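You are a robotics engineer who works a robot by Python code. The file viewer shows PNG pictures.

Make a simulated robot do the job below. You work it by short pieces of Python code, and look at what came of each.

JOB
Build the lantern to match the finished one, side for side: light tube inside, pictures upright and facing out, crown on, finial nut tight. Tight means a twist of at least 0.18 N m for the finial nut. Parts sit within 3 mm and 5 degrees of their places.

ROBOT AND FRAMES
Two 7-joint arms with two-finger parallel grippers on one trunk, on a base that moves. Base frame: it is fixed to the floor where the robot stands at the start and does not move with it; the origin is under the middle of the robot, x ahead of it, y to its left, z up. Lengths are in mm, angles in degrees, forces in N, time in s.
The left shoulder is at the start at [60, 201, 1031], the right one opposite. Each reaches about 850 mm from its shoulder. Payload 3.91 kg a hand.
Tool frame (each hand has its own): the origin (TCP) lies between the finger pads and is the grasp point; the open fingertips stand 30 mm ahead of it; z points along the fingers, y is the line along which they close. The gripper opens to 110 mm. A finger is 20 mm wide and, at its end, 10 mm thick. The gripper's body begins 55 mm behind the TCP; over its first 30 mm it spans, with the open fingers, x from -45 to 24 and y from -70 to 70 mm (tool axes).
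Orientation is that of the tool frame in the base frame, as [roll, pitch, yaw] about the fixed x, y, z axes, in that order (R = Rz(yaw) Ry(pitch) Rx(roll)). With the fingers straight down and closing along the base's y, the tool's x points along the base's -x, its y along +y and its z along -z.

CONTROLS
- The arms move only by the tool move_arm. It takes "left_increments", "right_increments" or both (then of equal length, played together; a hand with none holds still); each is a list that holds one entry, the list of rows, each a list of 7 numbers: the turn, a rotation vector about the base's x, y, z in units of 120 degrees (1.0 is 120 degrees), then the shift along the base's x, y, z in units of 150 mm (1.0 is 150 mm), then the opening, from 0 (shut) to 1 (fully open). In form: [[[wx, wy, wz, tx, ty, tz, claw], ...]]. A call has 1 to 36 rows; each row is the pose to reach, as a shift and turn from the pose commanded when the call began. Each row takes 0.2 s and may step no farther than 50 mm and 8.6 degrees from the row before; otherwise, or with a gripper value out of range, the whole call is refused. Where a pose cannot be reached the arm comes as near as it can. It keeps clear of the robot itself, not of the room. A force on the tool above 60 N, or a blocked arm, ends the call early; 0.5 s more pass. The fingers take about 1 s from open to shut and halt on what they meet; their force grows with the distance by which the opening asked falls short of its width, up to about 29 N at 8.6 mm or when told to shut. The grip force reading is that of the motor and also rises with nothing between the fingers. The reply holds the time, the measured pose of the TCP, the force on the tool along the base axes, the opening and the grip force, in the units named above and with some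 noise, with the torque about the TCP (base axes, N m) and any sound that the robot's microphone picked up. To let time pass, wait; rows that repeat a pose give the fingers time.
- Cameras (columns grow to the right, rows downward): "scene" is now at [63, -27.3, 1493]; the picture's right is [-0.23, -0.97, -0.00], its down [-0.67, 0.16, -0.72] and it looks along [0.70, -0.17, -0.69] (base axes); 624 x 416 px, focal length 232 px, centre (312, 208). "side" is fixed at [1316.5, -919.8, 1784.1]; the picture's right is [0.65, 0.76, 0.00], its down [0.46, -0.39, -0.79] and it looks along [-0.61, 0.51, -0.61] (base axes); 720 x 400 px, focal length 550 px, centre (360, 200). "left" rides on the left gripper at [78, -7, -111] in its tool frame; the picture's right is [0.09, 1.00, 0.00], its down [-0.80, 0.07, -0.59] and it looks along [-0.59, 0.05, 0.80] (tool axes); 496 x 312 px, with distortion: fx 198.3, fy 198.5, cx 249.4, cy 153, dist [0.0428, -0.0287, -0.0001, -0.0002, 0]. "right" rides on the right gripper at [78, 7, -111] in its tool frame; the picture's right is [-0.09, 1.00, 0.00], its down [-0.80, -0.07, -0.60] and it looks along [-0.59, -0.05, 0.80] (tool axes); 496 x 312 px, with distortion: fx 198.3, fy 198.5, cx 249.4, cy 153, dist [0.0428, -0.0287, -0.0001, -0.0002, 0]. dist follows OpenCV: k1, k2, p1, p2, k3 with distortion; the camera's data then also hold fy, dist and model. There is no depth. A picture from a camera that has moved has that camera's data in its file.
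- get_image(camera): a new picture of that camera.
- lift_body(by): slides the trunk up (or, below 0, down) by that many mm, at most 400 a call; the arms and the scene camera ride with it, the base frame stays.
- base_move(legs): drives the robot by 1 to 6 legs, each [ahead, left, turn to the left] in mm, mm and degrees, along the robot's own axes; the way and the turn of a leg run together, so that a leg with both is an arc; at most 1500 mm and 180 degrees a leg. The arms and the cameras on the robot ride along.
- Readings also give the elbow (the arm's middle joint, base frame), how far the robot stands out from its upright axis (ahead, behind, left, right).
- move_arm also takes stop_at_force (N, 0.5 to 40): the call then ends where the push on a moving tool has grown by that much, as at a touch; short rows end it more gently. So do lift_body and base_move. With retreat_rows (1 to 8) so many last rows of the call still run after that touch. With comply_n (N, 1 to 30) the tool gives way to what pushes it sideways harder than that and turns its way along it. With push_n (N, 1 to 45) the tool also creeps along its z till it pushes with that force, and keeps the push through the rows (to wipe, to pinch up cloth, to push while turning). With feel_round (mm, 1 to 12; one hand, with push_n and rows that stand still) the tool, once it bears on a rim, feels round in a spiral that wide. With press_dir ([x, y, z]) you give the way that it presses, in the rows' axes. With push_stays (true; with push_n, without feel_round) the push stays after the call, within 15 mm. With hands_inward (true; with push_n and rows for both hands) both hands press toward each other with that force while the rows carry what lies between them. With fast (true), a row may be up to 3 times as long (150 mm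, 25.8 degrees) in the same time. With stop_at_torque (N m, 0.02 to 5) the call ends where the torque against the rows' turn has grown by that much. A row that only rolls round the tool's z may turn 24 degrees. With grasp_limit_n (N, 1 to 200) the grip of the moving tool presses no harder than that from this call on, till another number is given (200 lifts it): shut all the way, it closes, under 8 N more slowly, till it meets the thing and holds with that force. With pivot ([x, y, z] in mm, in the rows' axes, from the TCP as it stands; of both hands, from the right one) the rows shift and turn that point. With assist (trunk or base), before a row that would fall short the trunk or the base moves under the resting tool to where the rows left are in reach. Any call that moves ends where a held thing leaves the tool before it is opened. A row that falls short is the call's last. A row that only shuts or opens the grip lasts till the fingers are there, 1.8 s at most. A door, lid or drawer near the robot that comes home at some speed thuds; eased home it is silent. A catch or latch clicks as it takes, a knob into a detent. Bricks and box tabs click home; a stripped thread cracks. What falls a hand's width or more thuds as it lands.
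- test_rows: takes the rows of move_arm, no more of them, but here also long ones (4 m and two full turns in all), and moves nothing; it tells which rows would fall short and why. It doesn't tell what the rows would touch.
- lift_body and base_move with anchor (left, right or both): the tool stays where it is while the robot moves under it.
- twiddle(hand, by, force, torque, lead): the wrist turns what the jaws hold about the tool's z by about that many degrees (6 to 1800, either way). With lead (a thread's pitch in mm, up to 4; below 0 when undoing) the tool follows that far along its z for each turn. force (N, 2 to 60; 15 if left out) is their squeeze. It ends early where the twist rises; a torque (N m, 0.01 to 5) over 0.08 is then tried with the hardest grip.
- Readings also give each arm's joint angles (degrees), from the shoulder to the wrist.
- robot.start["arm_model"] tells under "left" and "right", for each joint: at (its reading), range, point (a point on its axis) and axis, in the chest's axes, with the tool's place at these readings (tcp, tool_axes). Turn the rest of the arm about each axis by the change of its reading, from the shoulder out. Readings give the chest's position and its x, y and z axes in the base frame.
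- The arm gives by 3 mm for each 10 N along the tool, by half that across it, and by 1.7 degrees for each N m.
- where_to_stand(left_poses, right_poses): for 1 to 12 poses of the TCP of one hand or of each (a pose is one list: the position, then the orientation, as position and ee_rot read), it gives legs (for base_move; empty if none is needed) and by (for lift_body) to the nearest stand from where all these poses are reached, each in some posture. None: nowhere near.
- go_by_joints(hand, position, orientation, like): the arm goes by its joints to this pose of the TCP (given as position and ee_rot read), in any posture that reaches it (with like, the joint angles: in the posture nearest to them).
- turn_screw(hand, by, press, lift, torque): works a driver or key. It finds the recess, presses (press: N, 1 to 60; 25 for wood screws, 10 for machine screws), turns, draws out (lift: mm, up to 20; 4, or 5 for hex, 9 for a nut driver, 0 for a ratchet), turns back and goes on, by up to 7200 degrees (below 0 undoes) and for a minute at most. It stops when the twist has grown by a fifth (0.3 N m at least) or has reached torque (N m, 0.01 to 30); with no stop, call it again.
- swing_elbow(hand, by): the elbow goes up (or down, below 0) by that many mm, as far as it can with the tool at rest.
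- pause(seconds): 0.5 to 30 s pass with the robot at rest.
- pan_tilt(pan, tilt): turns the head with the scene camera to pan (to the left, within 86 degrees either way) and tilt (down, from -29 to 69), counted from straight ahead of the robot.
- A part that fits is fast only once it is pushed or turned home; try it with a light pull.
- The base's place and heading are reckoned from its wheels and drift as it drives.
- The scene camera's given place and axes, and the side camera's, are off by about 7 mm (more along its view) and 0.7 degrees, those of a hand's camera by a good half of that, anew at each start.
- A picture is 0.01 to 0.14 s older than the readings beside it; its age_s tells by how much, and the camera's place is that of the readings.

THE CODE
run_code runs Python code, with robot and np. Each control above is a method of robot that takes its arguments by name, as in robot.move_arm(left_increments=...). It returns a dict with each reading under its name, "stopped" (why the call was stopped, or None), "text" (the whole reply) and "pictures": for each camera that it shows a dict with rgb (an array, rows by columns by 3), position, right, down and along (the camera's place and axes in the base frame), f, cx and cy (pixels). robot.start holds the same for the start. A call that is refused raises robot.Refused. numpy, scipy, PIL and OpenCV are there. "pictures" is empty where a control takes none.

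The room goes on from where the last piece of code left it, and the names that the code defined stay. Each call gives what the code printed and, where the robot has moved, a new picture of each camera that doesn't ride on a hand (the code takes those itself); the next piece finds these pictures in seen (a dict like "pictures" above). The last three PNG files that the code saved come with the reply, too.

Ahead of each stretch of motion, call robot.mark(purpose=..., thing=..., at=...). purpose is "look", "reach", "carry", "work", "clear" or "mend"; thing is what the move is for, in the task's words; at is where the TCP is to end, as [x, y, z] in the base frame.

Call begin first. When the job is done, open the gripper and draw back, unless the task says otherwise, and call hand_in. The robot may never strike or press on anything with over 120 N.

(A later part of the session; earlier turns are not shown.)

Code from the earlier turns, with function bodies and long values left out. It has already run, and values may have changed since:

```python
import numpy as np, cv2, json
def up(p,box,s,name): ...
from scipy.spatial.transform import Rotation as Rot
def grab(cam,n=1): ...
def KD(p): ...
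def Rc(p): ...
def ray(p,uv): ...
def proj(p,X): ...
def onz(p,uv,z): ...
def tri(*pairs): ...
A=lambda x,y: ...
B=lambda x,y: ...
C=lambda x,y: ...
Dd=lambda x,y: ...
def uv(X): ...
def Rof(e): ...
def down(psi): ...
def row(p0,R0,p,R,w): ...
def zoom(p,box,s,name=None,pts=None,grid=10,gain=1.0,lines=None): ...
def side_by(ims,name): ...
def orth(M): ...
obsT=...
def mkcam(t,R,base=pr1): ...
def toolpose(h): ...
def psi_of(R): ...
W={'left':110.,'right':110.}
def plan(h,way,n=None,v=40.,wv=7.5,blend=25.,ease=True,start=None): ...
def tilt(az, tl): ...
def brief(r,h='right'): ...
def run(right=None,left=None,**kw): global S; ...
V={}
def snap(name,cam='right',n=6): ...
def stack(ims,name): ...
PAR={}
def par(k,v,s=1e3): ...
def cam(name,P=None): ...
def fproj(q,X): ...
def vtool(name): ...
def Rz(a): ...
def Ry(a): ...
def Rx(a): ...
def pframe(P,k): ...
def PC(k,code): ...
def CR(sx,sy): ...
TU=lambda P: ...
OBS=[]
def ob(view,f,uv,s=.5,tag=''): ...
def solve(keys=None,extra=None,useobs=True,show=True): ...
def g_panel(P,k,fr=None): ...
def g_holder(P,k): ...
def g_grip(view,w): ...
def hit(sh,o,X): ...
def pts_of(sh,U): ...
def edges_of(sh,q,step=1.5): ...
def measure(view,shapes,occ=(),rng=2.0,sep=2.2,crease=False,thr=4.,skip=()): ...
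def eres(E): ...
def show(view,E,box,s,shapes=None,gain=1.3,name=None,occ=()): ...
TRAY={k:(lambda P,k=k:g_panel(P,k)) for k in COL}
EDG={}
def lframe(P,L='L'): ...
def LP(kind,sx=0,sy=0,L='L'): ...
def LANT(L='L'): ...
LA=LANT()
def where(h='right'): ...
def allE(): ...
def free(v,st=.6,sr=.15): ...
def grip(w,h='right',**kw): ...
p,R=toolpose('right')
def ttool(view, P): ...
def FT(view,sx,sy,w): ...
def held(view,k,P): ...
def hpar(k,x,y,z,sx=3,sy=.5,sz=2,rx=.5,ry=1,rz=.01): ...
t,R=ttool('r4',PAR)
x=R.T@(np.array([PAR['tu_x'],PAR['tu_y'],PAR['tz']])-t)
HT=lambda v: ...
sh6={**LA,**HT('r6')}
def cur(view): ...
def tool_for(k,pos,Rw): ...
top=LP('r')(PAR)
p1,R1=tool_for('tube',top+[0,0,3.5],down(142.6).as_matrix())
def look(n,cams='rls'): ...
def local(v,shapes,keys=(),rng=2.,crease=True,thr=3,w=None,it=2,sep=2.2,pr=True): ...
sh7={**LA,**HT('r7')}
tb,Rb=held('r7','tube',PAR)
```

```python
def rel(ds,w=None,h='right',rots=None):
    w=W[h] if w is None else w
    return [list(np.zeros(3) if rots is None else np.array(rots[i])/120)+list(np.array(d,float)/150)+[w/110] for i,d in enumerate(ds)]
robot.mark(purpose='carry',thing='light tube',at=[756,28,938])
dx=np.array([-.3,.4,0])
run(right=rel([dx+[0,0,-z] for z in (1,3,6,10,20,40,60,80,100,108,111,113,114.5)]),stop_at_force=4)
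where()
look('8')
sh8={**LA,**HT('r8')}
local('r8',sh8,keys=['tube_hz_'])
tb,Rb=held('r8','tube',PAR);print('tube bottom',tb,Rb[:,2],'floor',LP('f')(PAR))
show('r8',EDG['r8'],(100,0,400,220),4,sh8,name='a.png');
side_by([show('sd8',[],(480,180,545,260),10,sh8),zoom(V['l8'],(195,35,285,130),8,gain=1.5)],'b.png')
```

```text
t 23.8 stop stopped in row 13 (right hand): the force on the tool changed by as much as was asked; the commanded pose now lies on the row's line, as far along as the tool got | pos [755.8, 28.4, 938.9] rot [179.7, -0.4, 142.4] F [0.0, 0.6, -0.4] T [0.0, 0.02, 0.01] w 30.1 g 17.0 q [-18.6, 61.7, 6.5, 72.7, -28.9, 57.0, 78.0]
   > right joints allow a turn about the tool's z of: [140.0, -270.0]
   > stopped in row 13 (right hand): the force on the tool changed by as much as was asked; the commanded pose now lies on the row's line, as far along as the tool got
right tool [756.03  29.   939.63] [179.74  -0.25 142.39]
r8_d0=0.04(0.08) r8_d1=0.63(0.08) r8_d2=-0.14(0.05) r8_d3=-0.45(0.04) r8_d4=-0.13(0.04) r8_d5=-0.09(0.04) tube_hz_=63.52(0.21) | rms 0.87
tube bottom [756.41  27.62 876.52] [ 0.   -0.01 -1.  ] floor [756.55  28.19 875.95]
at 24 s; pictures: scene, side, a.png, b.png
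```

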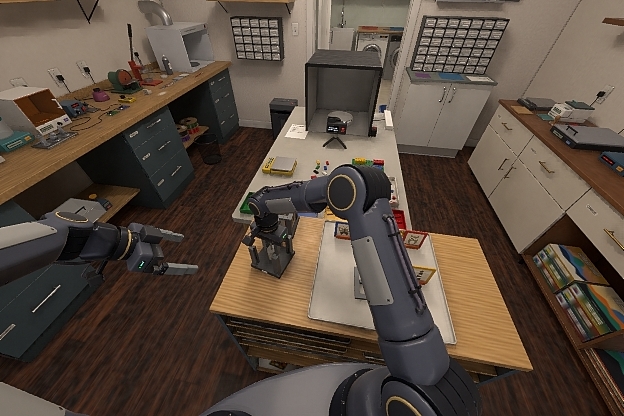

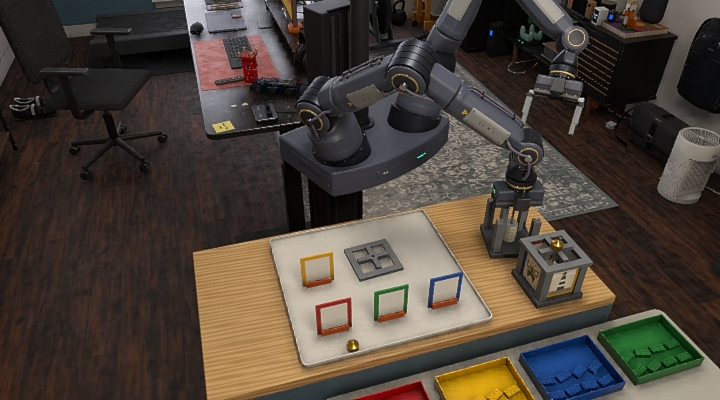

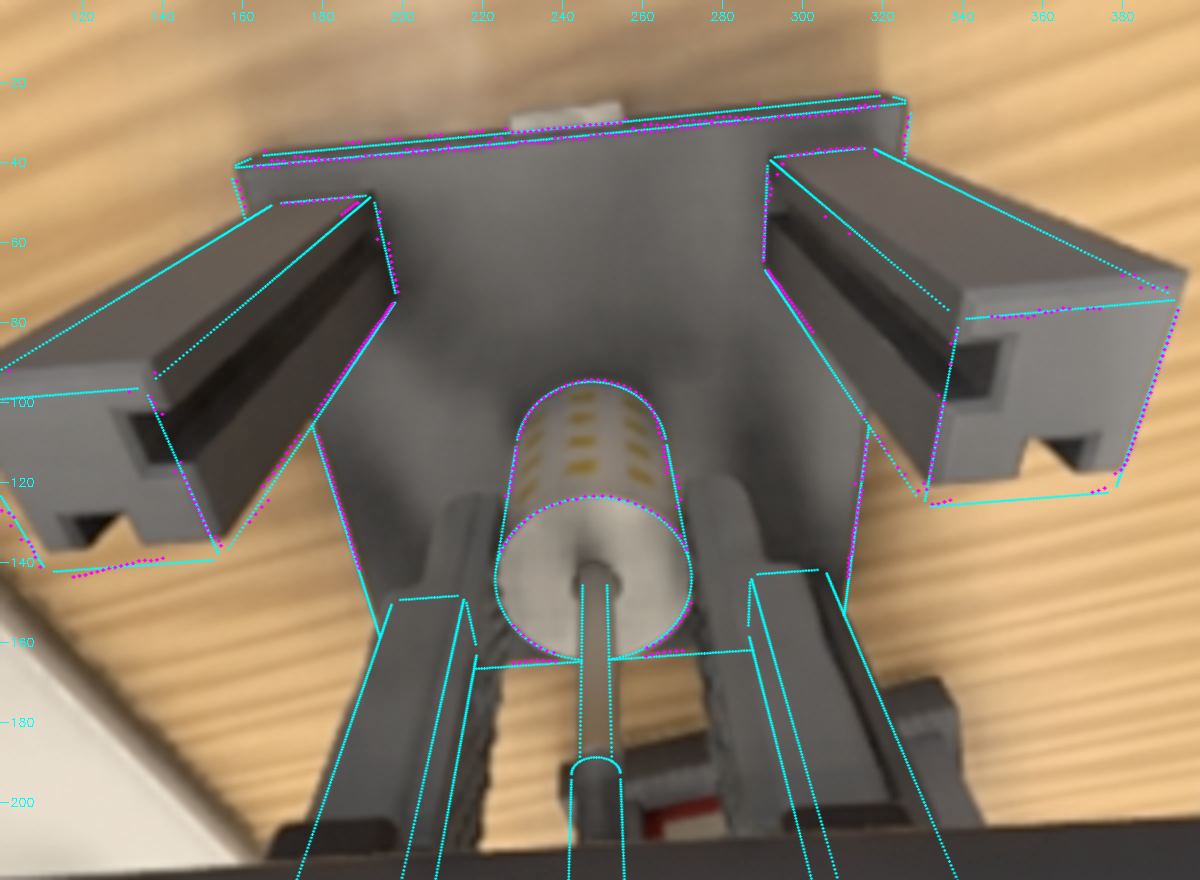

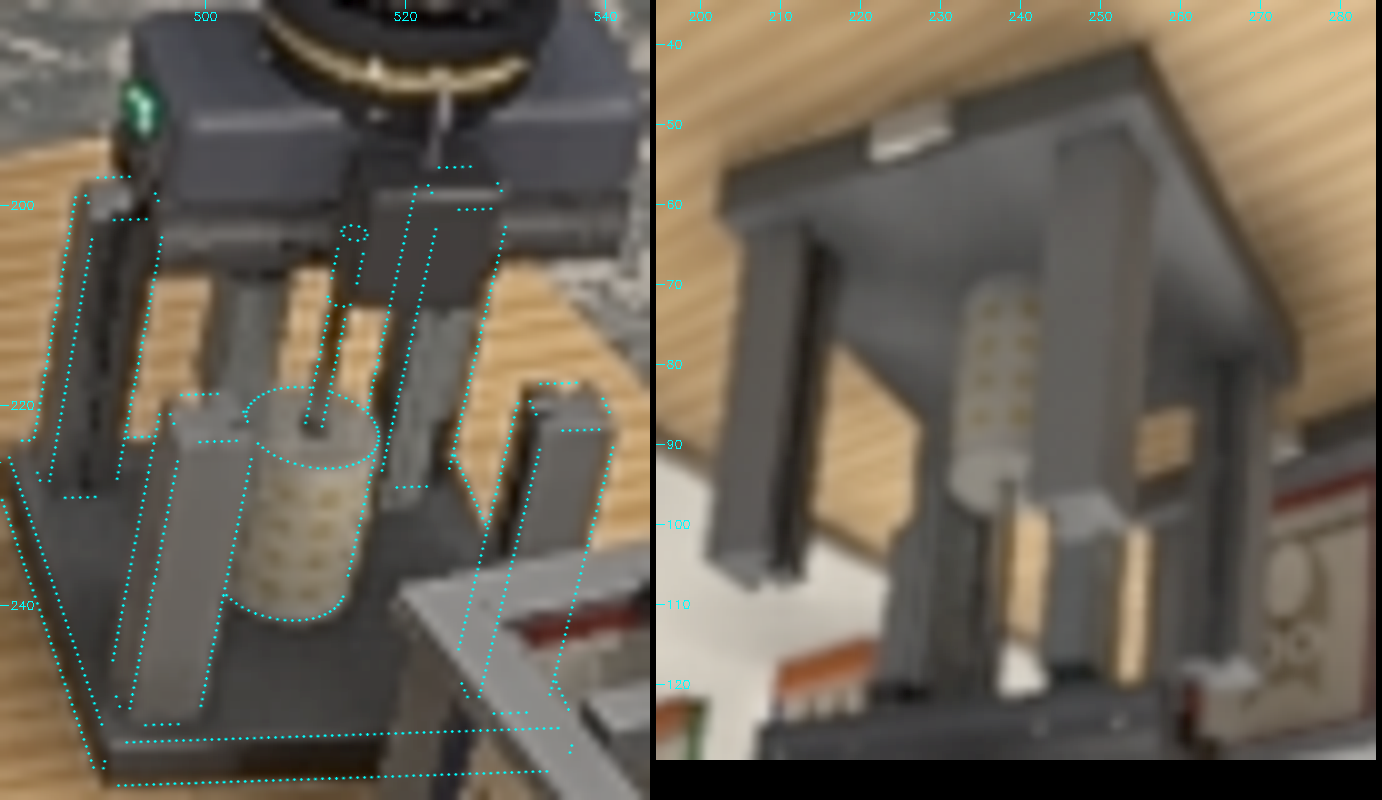

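```python
side_by([zoom(V['r8'],(85,75,170,150),8,gain=1.6),zoom(V['r8'],(320,55,405,130),8,gain=1.6)],'a.png')
side_by([zoom(V['r7'],(172,35,212,75),16,gain=1.6),zoom(V['r7'],(275,25,315,65),16,gain=1.6)],'b.png')
```

```text
at 24 s; pictures: a.png, b.png
```

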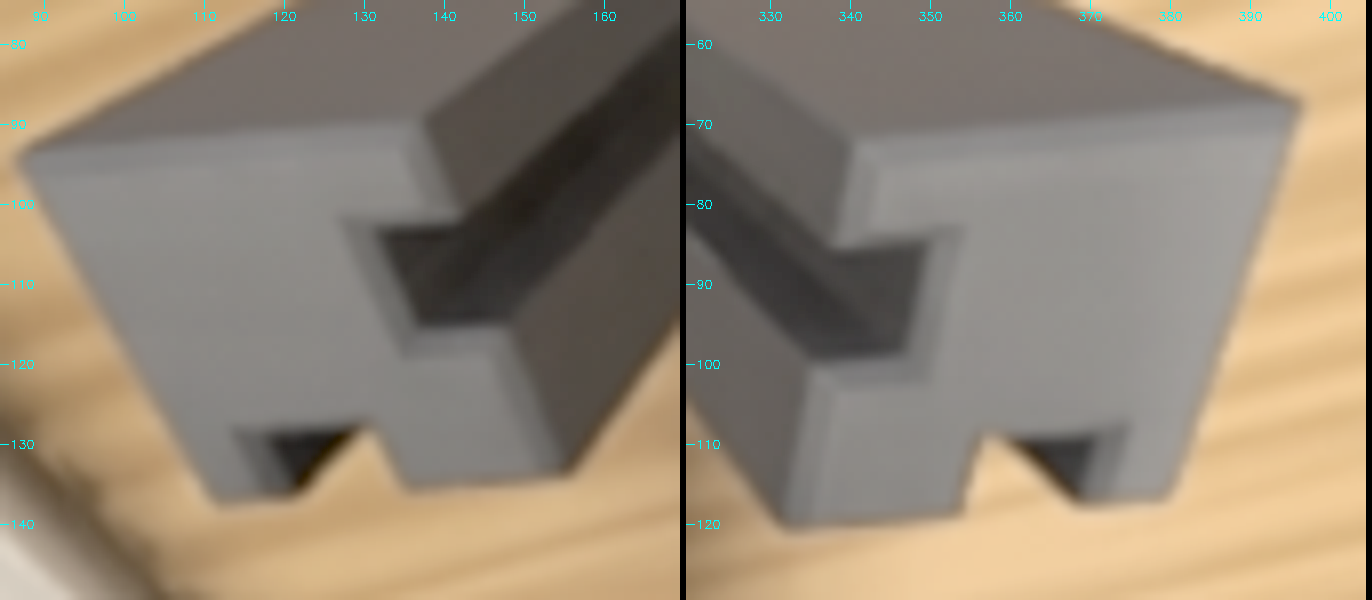

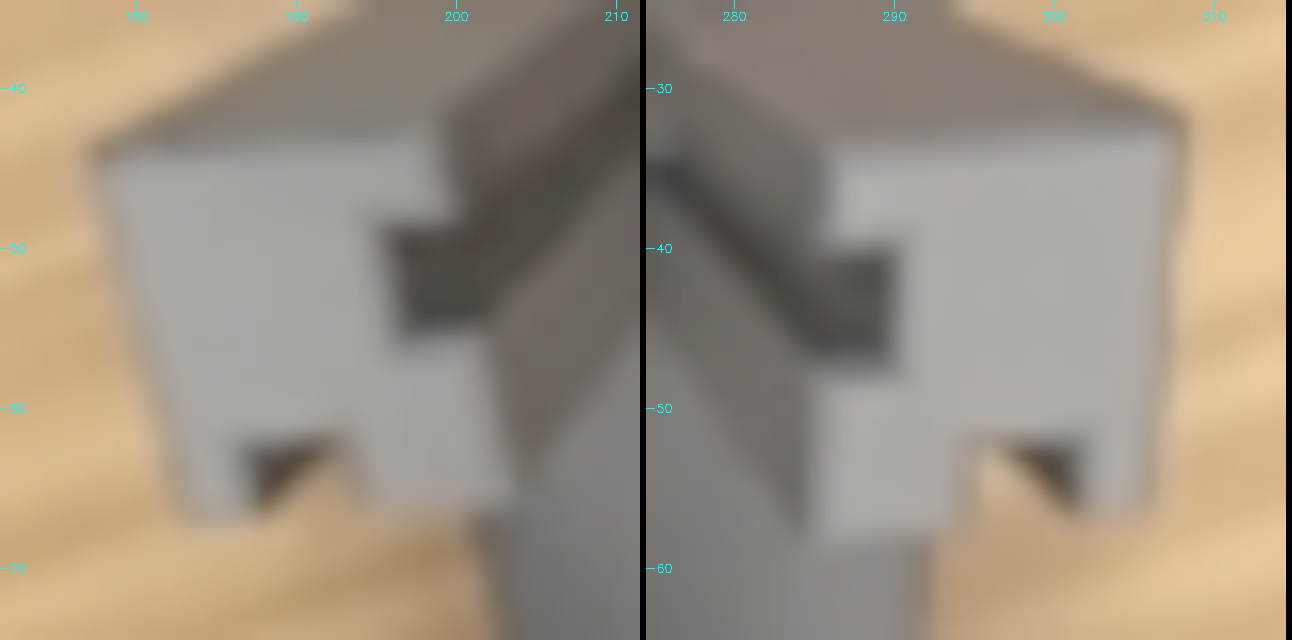

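```python
par('gc',44);par('gw',2.6);par('gd',38)
def LQ(ex,ey,L='L'):
    cx,cy=compile(ex,'x','eval'),compile(ey,'y','eval')
    def f(P):
        o,R=lframe(P,L); return o+R@np.array([eval(cx,{},P),eval(cy,{},P),P['lh']])
    return f
for ex,ey,x,y in [('-lo','-lo',86.4,94.5),('-lo','-li',137.4,89.25),('-li','-li',156.5,133.25),('-gc-gw','-li',142.6,102.1),('-gc+gw','-li',148.4,114.9),('-gc+gw','-gd',136.9,115.4),('-li','-lo',111.3,137.8),('-li','-gc+gw',135.3,136.1),
  ('-lo','lo',396.6,67.4),('-lo','li',340,71.75),('-li','li',331.4,120.4),('-gc-gw','li',337.5,85.75),('-gc+gw','li',335,99.5),('-gc+gw','gd',347.25,98.6),('-li','lo',379.9,117.2),('-li','gc-gw',354.3,119)]:
    ob('r8',LQ(ex,ey),(x,y),.5,ex+','+ey)
EDG['r8']=[]
for i in range(6): PAR[f'r8_d{i}']=0
solve(extra=allE(),show=False)
for v,sh in (('r6',sh6),('r7',sh7),('r8',sh8)): EDG[v]=measure(v,sh,g_grip(v,31),rng=1.8,crease=True,thr=3)
for v in ('r1','r2','l1','l2','sc2'):
    EDG['L'+v]=measure(v,LA,g_grip(v,V[v]['w']) if v[0] in 'rl' else (),rng=1.2,sep=1.5,thr=8)
par('R_x',903);par('R_y',-25);par('R_a',-23)
REFOCC=[('box',np.array([905,-25,861.]),Rz(-23),np.array([-62,-62,0]),np.array([62,62,118.]))]
EDG['Lsd']=measure('sd',LA,REFOCC,rng=1.2,sep=1.5,thr=8)
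solve(extra=allE())
for v,f,q,s,t in OBS:
    e=fproj(cam(v),f(PAR))[0]-q
    if v=='r8' or np.abs(e).max()>1.2: print(v,t,e)
tb,Rb=held('r8','tube',PAR);print('tube bottom',tb,Rb[:,2],'floor',LP('f')(PAR))
show('r8',EDG['r8'],(80,0,410,220),4,sh8,name='a.png');
```

```text
right_t0=-1.37(0.25) right_r0=-0.22(0.08) right_t1=-7.34(0.29) right_r1=0.74(0.07) right_t2=18.03(0.47) right_r2=-0.34(0.08) right_f=-0.00(0.00) right_b=-0.25(0.07) left_t0=6.09(0.54) left_r0=0.02(0.15) left_t1=1.20(0.51) left_r1=-0.18(0.15) left_t2=1.26(0.65) left_r2=-0.15(0.13) left_b=-0.41(0.10) side_t0=-3.53(2.51) side_r0=0.26(0.12) side_t1=3.38(2.68) side_r1=-0.24(0.11) side_t2=-5.96(3.02) side_r2=-0.01(0.08) side_b=-0.14(0.09) scene_t0=-4.32(3.17) scene_r0=-1.28(0.22) scene_t1=3.14(3.16) scene_r1=0.14(0.20) scene_t2=8.85(2.01) scene_r2=-0.70(0.10) scene_b=-0.16(0.09) blue_x=795.49(0.45) blue_y=-248.32(0.38) blue_a=-22.84(0.12) blue_l=-0.27(0.12) green_x=746.78(0.49) green_y=-363.68(0.41) green_a=-22.92(0.12) green_l=-0.26(0.12) red_x=698.09(0.61) red_y=-478.90(0.52) red_a=-23.15(0.17) red_l=-0.18(0.15) yellow_x=564.68(0.58) yellow_y=-422.75(0.53) yellow_a=-22.86(0.24) yellow_l=0.03(0.23) tz=861.92(0.59) pw=74.72(0.17) ph=87.18(0.27) pt=3.84(0.08) cr_x=588.75(0.47) cr_y=-275.49(0.48) cr_a=-19.19(0.21) cr_s=112.79(0.51) cr_h=7.22(0.77) cr_H=14.12(2.34) tu_x=799.95(0.47) tu_y=-327.75(0.39) tu_h=48.87(0.28) tu_r=16.04(0.06) fx=9.65(0.13) L_x=756.33(0.40) L_y=28.91(0.36) L_a=-37.35(0.09) bz=860.21(0.62) ls=57.75(0.11) lt=14.47(0.31) lo=51.84(0.08) li=34.14(0.06) lh=89.63(0.22) rh=110.17(0.67) r1_d1=-0.03(0.52) r1_d3=-0.03(0.08) r1_d4=0.02(0.09) r1_d5=-0.02(0.08) r2_d0=-0.49(0.49) r2_d1=0.14(0.47) r2_d2=0.50(0.42) r2_d3=0.07(0.09) r2_d4=0.01(0.10) r2_d5=0.07(0.08) r3_d0=-0.53(0.39) r3_d1=-0.18(0.40)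 r3_d2=-0.26(0.36) r3_d3=-0.07(0.10) r3_d4=0.05(0.09) r3_d5=0.10(0.08) r4_d0=0.44(0.36) r4_d1=0.08(0.34) r4_d2=0.14(0.35) r4_d3=-0.06(0.08) r4_d4=-0.15(0.09) r4_d5=-0.03(0.08) l1_d3=-0.07(0.12) l1_d4=-0.12(0.11) l1_d5=-0.02(0.12) l2_d0=-0.10(0.52) l2_d1=0.27(0.53) l2_d2=-0.10(0.52) l2_d3=0.08(0.11) l2_d4=0.04(0.12) l2_d5=0.01(0.11) tube_hx_=-0.57(0.31) tube_hy_=-0.64(0.16) tube_hz_=63.38(0.51) tube_hrx=0.49(0.17) tube_hry=-0.38(0.23) r5_d0=0.11(0.39) r5_d1=0.34(0.36) r5_d2=-1.25(0.37) r5_d3=-0.15(0.09) r5_d4=-0.08(0.12) r5_d5=-0.10(0.08) r6_d0=-0.58(0.36) r6_d1=0.79(0.36) r6_d2=-0.22(0.36) r6_d3=-0.00(0.08) r6_d4=-0.05(0.08) r6_d5=-0.08(0.08) r7_d0=-0.28(0.36) r7_d1=-0.33(0.36) r7_d2=-0.14(0.35) r7_d3=0.04(0.08) r7_d4=0.02(0.08) r7_d5=-0.02(0.08) r8_d0=0.82(0.33) r8_d1=-0.65(0.33) r8_d2=0.38(0.33) r8_d3=0.03(0.07) r8_d4=0.11(0.07) r8_d5=0.05(0.08) gc=44.96(0.10) gw=2.44(0.07) gd=38.13(0.14) | rms 0.52
r2 redbrf [ 0.39 -1.21]
r2 greentrb [-0.43 -1.38]
sd bluebrb [-0.56  1.38]
r4 greentlf [-1.35 -0.8 ]
r8 -lo,-lo [-0.56 -0.8 ]
r8 -lo,-li [-0.64  0.34]
r8 -li,-li [-0.68  1.22]
r8 -gc-gw,-li [-0.5   0.05]
r8 -gc+gw,-li [-0.89 -0.03]
r8 -gc+gw,-gd [-0.13  0.27]
r8 -li,-lo [ 0.04 -0.09]
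r8 -li,-gc+gw [-0.59 -0.1 ]
r8 -lo,lo [ 0.3  -0.22]
r8 -lo,li [0.82 0.51]
r8 -li,li [0.18 0.68]
r8 -gc-gw,li [0.71 0.23]
r8 -gc+gw,li [0.59 0.33]
r8 -gc+gw,gd [-0.12  0.24]
r8 -li,lo [-0.03  0.03]
r8 -li,gc-gw [-0.03  0.26]
tube bottom [756.56  28.04 876.49] [-0. -0. -1.] floor [756.33  28.91 874.68]
at 24 s; pictures: a.png
```

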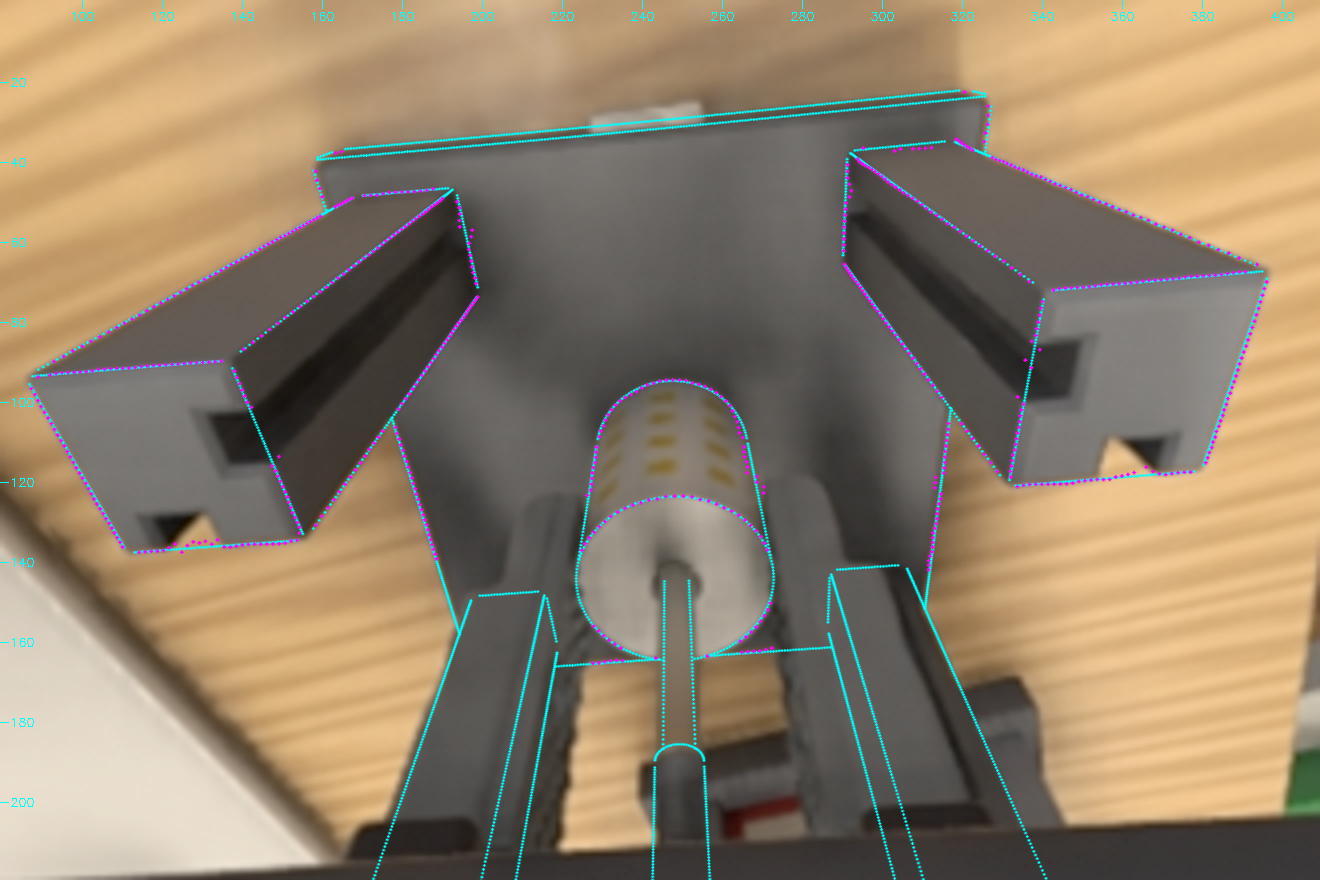

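```python
p,R=cur('r8')
robot.mark(purpose='clear',thing='light tube',at=[756,28,1040])
grip(42)
GD=8.  # TCP below the panel's top edge
def pgrasp(k,psi):
    o,Rp=pframe(PAR,k); return o+Rp@np.array([0,0,PAR['ph']-GD]),down(psi)
g,Rg=pgrasp('blue',67.1);print(g)
robot.mark(purpose='reach',thing='butterfly picture (blue)',at=list(g))
rows=plan('right',[(p+[0,0,60],R,42),(p+[0,0,115],R,42),(g+[-5,60,100],down(85),24),(g+[0,0,56],Rg,20)],blend=18,start=(p,R))
print(len(rows),robot.test_rows(right_increments=[rows])['text'])
run(right=rows);where()
look('9')
TR={k:v for k,v in TRAY.items() if k!='tube'}
local('r9',TR,rng=3,crease=False)
show('r9',EDG['r9'],(100,0,400,220),4,TR,name='a.png');
side_by([zoom(V['sd9'],(474,190,550,265),9,gain=1.5),zoom(V['l9'],(195,35,285,130),7,gain=1.5)],'b.png')
```

```text
t 24.6 stop None | pos [757.4, 28.3, 940.2] rot [179.8, -0.4, 142.4] F [0.3, 0.4, -0.4] T [-0.01, 0.02, 0.01] w 42.4 g 0.0 q [-18.5, 61.8, 6.5, 72.4, -28.9, 57.2, 77.8]
   > right joints allow a turn about the tool's z of: [140.0, -270.0]
[ 795.15 -248.17  941.1 ]
15 every row is in reach
t 28.7 stop None | pos [794.8, -248.4, 997.6] rot [-179.9, 0.2, 67.0] F [-0.1, 0.0, -0.9] T [0.01, -0.03, -0.02] w 20.8 g 0.1 q [-1.6, 46.9, -10.8, 70.4, -13.8, 62.0, 113.6]
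   > right joints allow a turn about the tool's z of: [90.0, -310.0]
right tool [ 797.39 -247.85  997.15] [-179.82    0.09   67.03]
r9_d0=0.02(0.22) r9_d1=-0.09(0.38) r9_d2=-0.13(0.45) r9_d3=0.01(0.09) r9_d4=-0.08(0.07) r9_d5=0.22(0.05) | rms 0.42
at 29 s; pictures: scene, side, a.png, b.png
```

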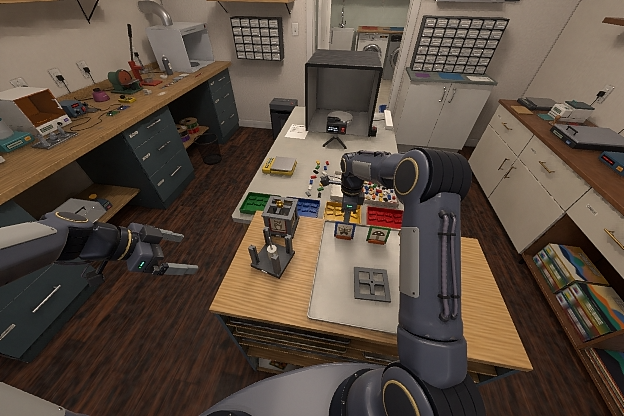

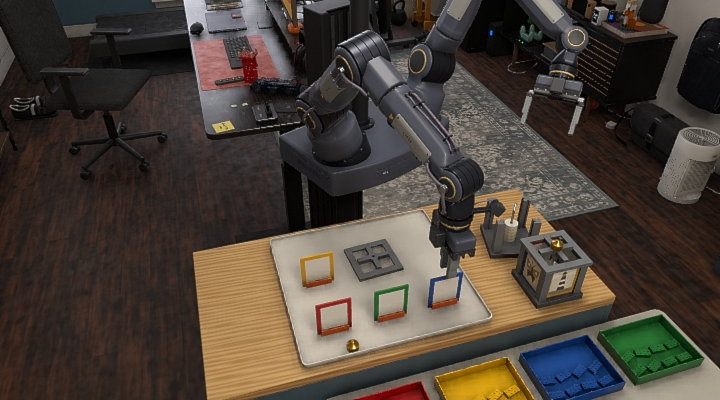

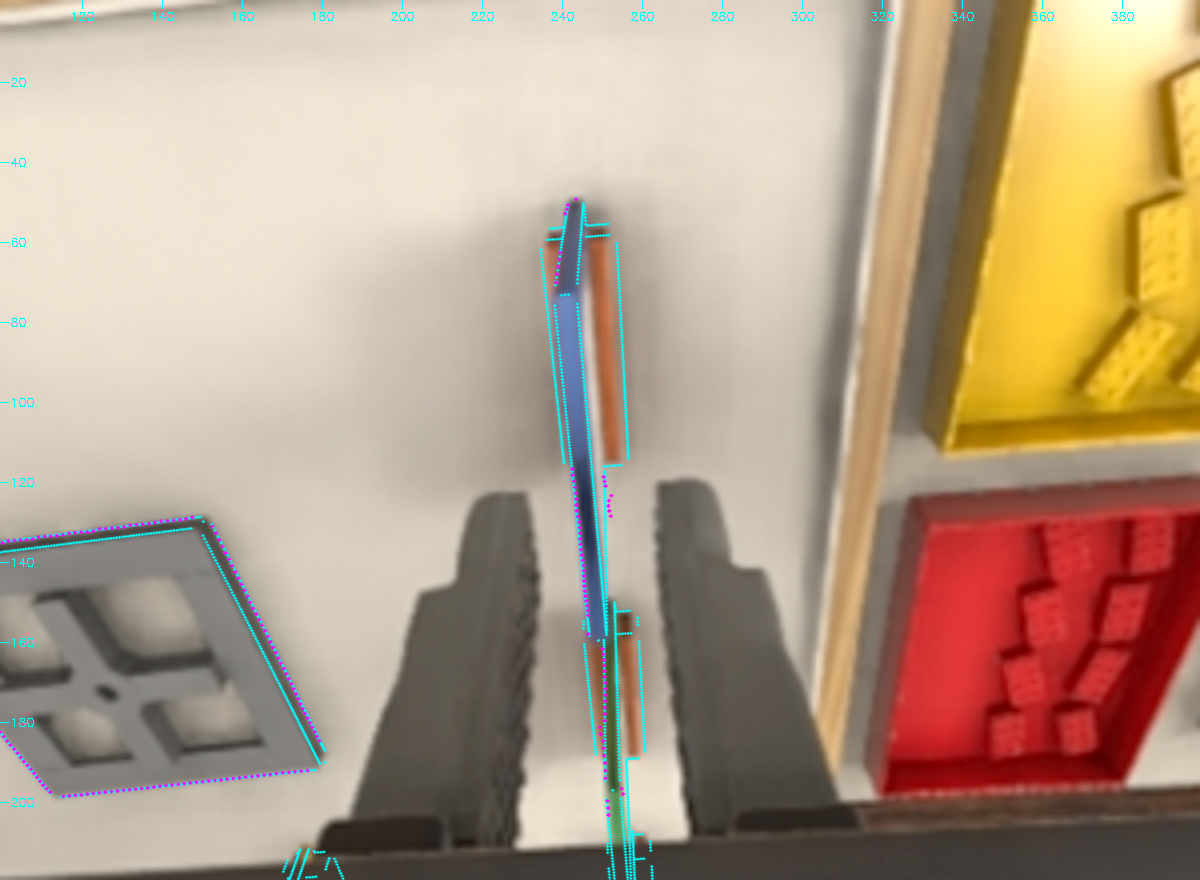

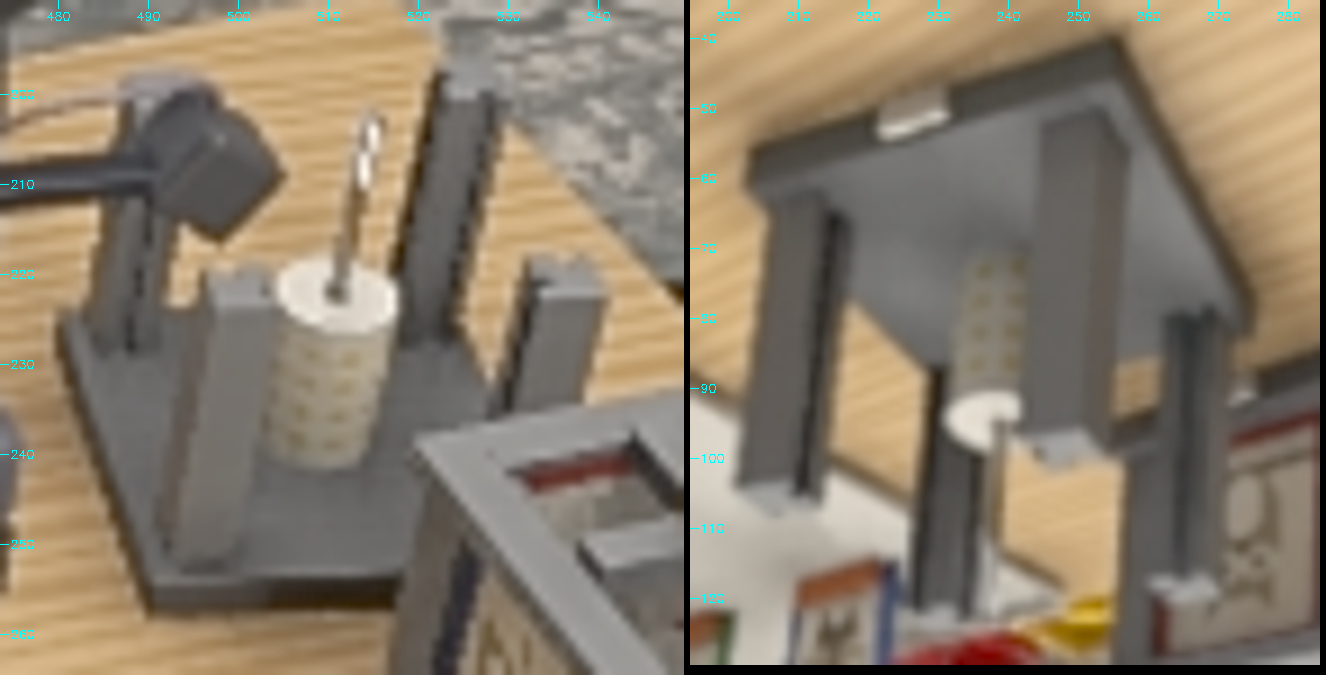

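```python
def gsolve(show_=False):
    solve(extra=allE(),show=False)
    if show_: print({k:round(float(PAR[k]),2) for k in PAR if k.startswith(('right','L_','tz','bz','pw','ph','pt','lh','lt','blue','tube_h'))})
import time;t0=time.time();gsolve(True);print(time.time()-t0)
g,Rg=pgrasp('blue',PAR['blue_a']+90);p,R=cur('r9');print(g,p)
g=g-Rg.apply([0,-.3,0])
robot.mark(purpose='reach',thing='butterfly picture (blue)',at=list(g))
run(right=plan('right',[(g+[0,0,40],Rg,18),(g,Rg,14)],v=18,blend=8,start=(p,R)));where()
look('10','r')
local('r10',TR,rng=2.5,crease=False)
t,Rm=ttool('r10',PAR);o,Rp=pframe(PAR,'blue');print('panel bottom in tool',Rm.T@(o-t),Rot.from_matrix(Rm.T@Rp).as_euler('xyz',degrees=True))
show('r10',EDG['r10'],(150,30,330,220),6,TR,name='a.png');
```

```text
{'right_t0': -1.4, 'right_r0': -0.2, 'right_t1': -7.3, 'right_r1': 0.75, 'right_t2': 18.0, 'right_r2': -0.34, 'right_f': -0.0, 'right_b': -0.28, 'blue_x': 795.51, 'blue_y': -248.32, 'blue_a': -22.84, 'blue_l': -0.28, 'blue_z': 0.0, 'blue_k': -0.0, 'tz': 861.96, 'pw': 74.69, 'ph': 87.19, 'pt': 3.86, 'L_x': 756.33, 'L_y': 28.91, 'L_a': -37.35, 'bz': 860.24, 'lt': 14.46, 'lh': 89.64, 'tube_hx_': -0.57, 'tube_hy_': -0.63, 'tube_hz_': 63.4, 'tube_hrx': 0.49, 'tube_hry': -0.38, 'tube_hrz': -0.0}
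19.901424407958984
[ 795.16 -248.17  941.15] [ 797.82 -248.07  997.04]
t 30.3 stop None | pos [792.3, -248.9, 940.4] rot [179.9, 0.2, 67.1] F [-0.6, 1.0, -0.1] T [-0.02, -0.01, 0.01] w 14.3 g 0.1 q [0.9, 51.4, -10.0, 73.0, -15.2, 54.2, 114.6]
   > right joints allow a turn about the tool's z of: [100.0, -310.0]
right tool [ 794.43 -248.56  939.72] [179.89   0.24  67.07]
r10_d0=0.11(0.15) r10_d1=0.53(0.33) r10_d2=0.67(0.41) r10_d3=-0.06(0.11) r10_d4=-0.27(0.07) r10_d5=0.15(0.05) | rms 0.42
panel bottom in tool [ 0.31 -0.23 78.33] [-179.8    -0.1    90.06]
at 30 s; pictures: scene, side, a.png
```

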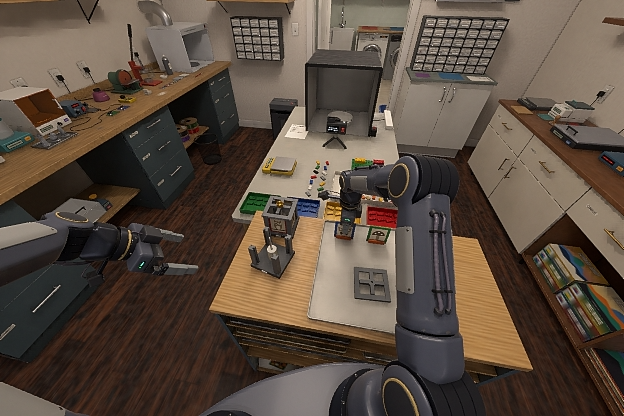

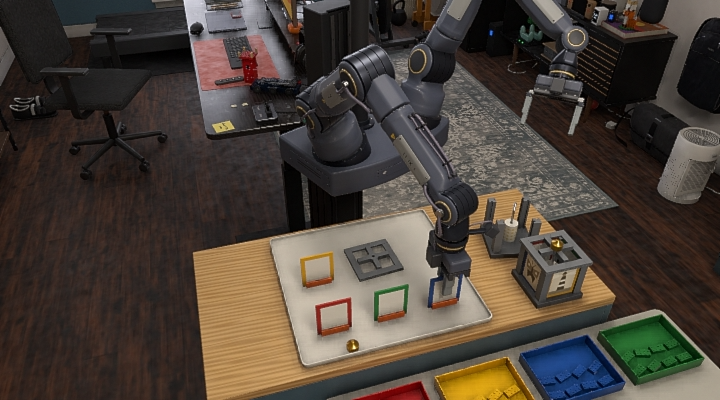

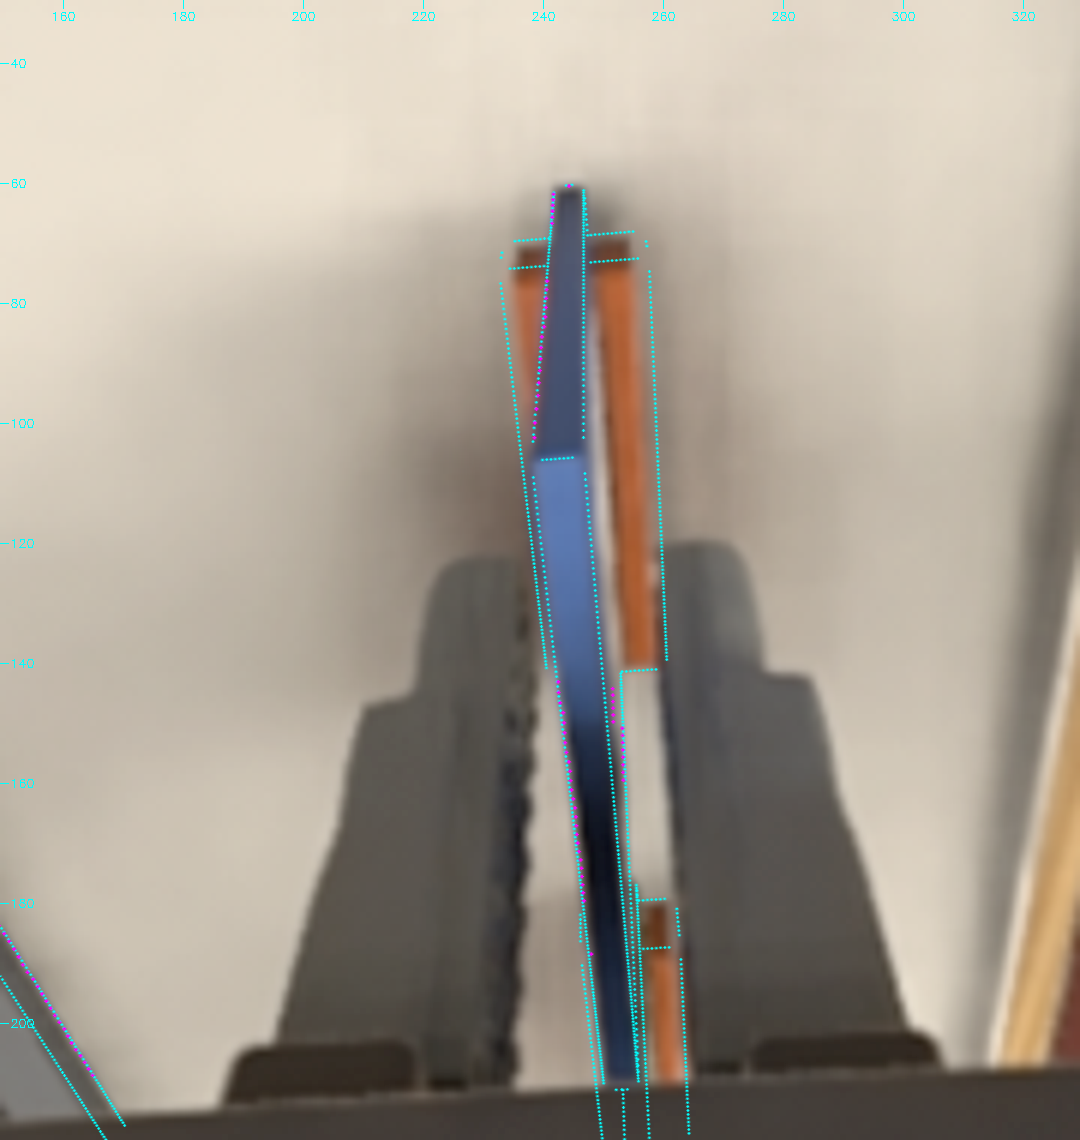

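```python
def HP(v,k): return {'h'+k:lambda P:('box',*held(v,k,P),np.array([-P['pw']/2,-P['pt']/2,-P['ph']]),np.array([P['pw']/2,P['pt']/2,0]))}
SIDE={'red':180,'blue':270,'yellow':0,'green':90}
def slot(k,h,L='L'):
    o,R=lframe(PAR,L);a=np.radians(SIDE[k]);return o+R@np.array([PAR['gc']*np.cos(a),PAR['gc']*np.sin(a),h])
def inl(X,L='L'):
    o,R=lframe(PAR,L);return R.T@(np.array(X)-o)
def take_panel(k,view,psi_place,via):
    t,Rm=ttool(view,PAR);o,Rp=pframe(PAR,k);x=Rm.T@(o-t)
    hpar(k,x[0],-.3,x[2],sx=.8,sy=.5,sz=.6,rx=.3,ry=.5,rz=.25)
    grip(0,grasp_limit_n=24)
    p,R=toolpose('right');p=p+(t-vtool(view)[0])
    p1,R1=tool_for(k,slot(k,PAR['lh']+9),down(psi_place).as_matrix())
    robot.mark(purpose='carry',thing=NAME[k],at=list(p1-[0,0,PAR['lh']+9]))
    rows=plan('right',[(p+[0,0,18],R,0)],v=7,ease=False,start=(p,R))
    rest=plan('right',[(p+[0,0,60],R,0)]+via(p,R,p1,R1)+[(p1+[0,0,22],R1,0),(p1,R1,0)],blend=16,start=(p+[0,0,18],R))
    for r_ in rest: r_[5]+=18/150
    rows=rows+rest
    tr=robot.test_rows(right_increments=[rows])['text'];print(len(rows),tr)
    if 'every row' in tr: run(right=rows);where()
NAME={'blue':'butterfly picture (blue)','red':'owl picture (red)','yellow':'lighthouse picture (yellow)','green':'mushroom picture (green)'}
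psiB=180+PAR['L_a']
take_panel('blue','r10',psiB,lambda p,R,p1,R1:[(np.array([785,-215,1065]),down(78),0)])
look('11')
TUBE={'tube2':lambda P:('cyl',lframe(P)[0]+[P['t2x'],P['t2y'],0],np.eye(3),P['tu_r'],0,P['tu_h'])}
par('t2x',0,1.);par('t2y',0,1.)
sh={**LA,**TUBE,**HP('r11','blue')}
show('r11',[],(180,0,380,200),6,sh,name='a.png');zoom(V['sd11'],(465,150,555,265),9,'b.png',gain=1.3)
```

```text
t 31.7 stop None | pos [792.2, -249.0, 940.9] rot [180.0, 0.3, 67.1] F [0.1, 0.1, 0.6] T [-0.03, -0.04, 0.02] w 3.4 g 28.9 q [0.9, 51.4, -10.0, 72.8, -15.2, 54.5, 114.6]
   > right joints allow a turn about the tool's z of: [100.0, -310.0]
17 every row is in reach
t 35.5 stop None | pos [728.7, -6.3, 1051.0] rot [179.6, -0.1, 142.5] F [-0.1, 0.9, 0.4] T [0.0, -0.02, -0.04] w 3.4 g 29.0 q [-19.2, 45.7, 8.1, 79.3, -25.9, 66.4, 75.5]
   > right joints allow a turn about the tool's z of: [150.0, -270.0]
right tool [ 727.74   -5.81 1050.35] [179.77  -0.24 142.64]
at 35 s; pictures: scene, side, a.png, b.png
```

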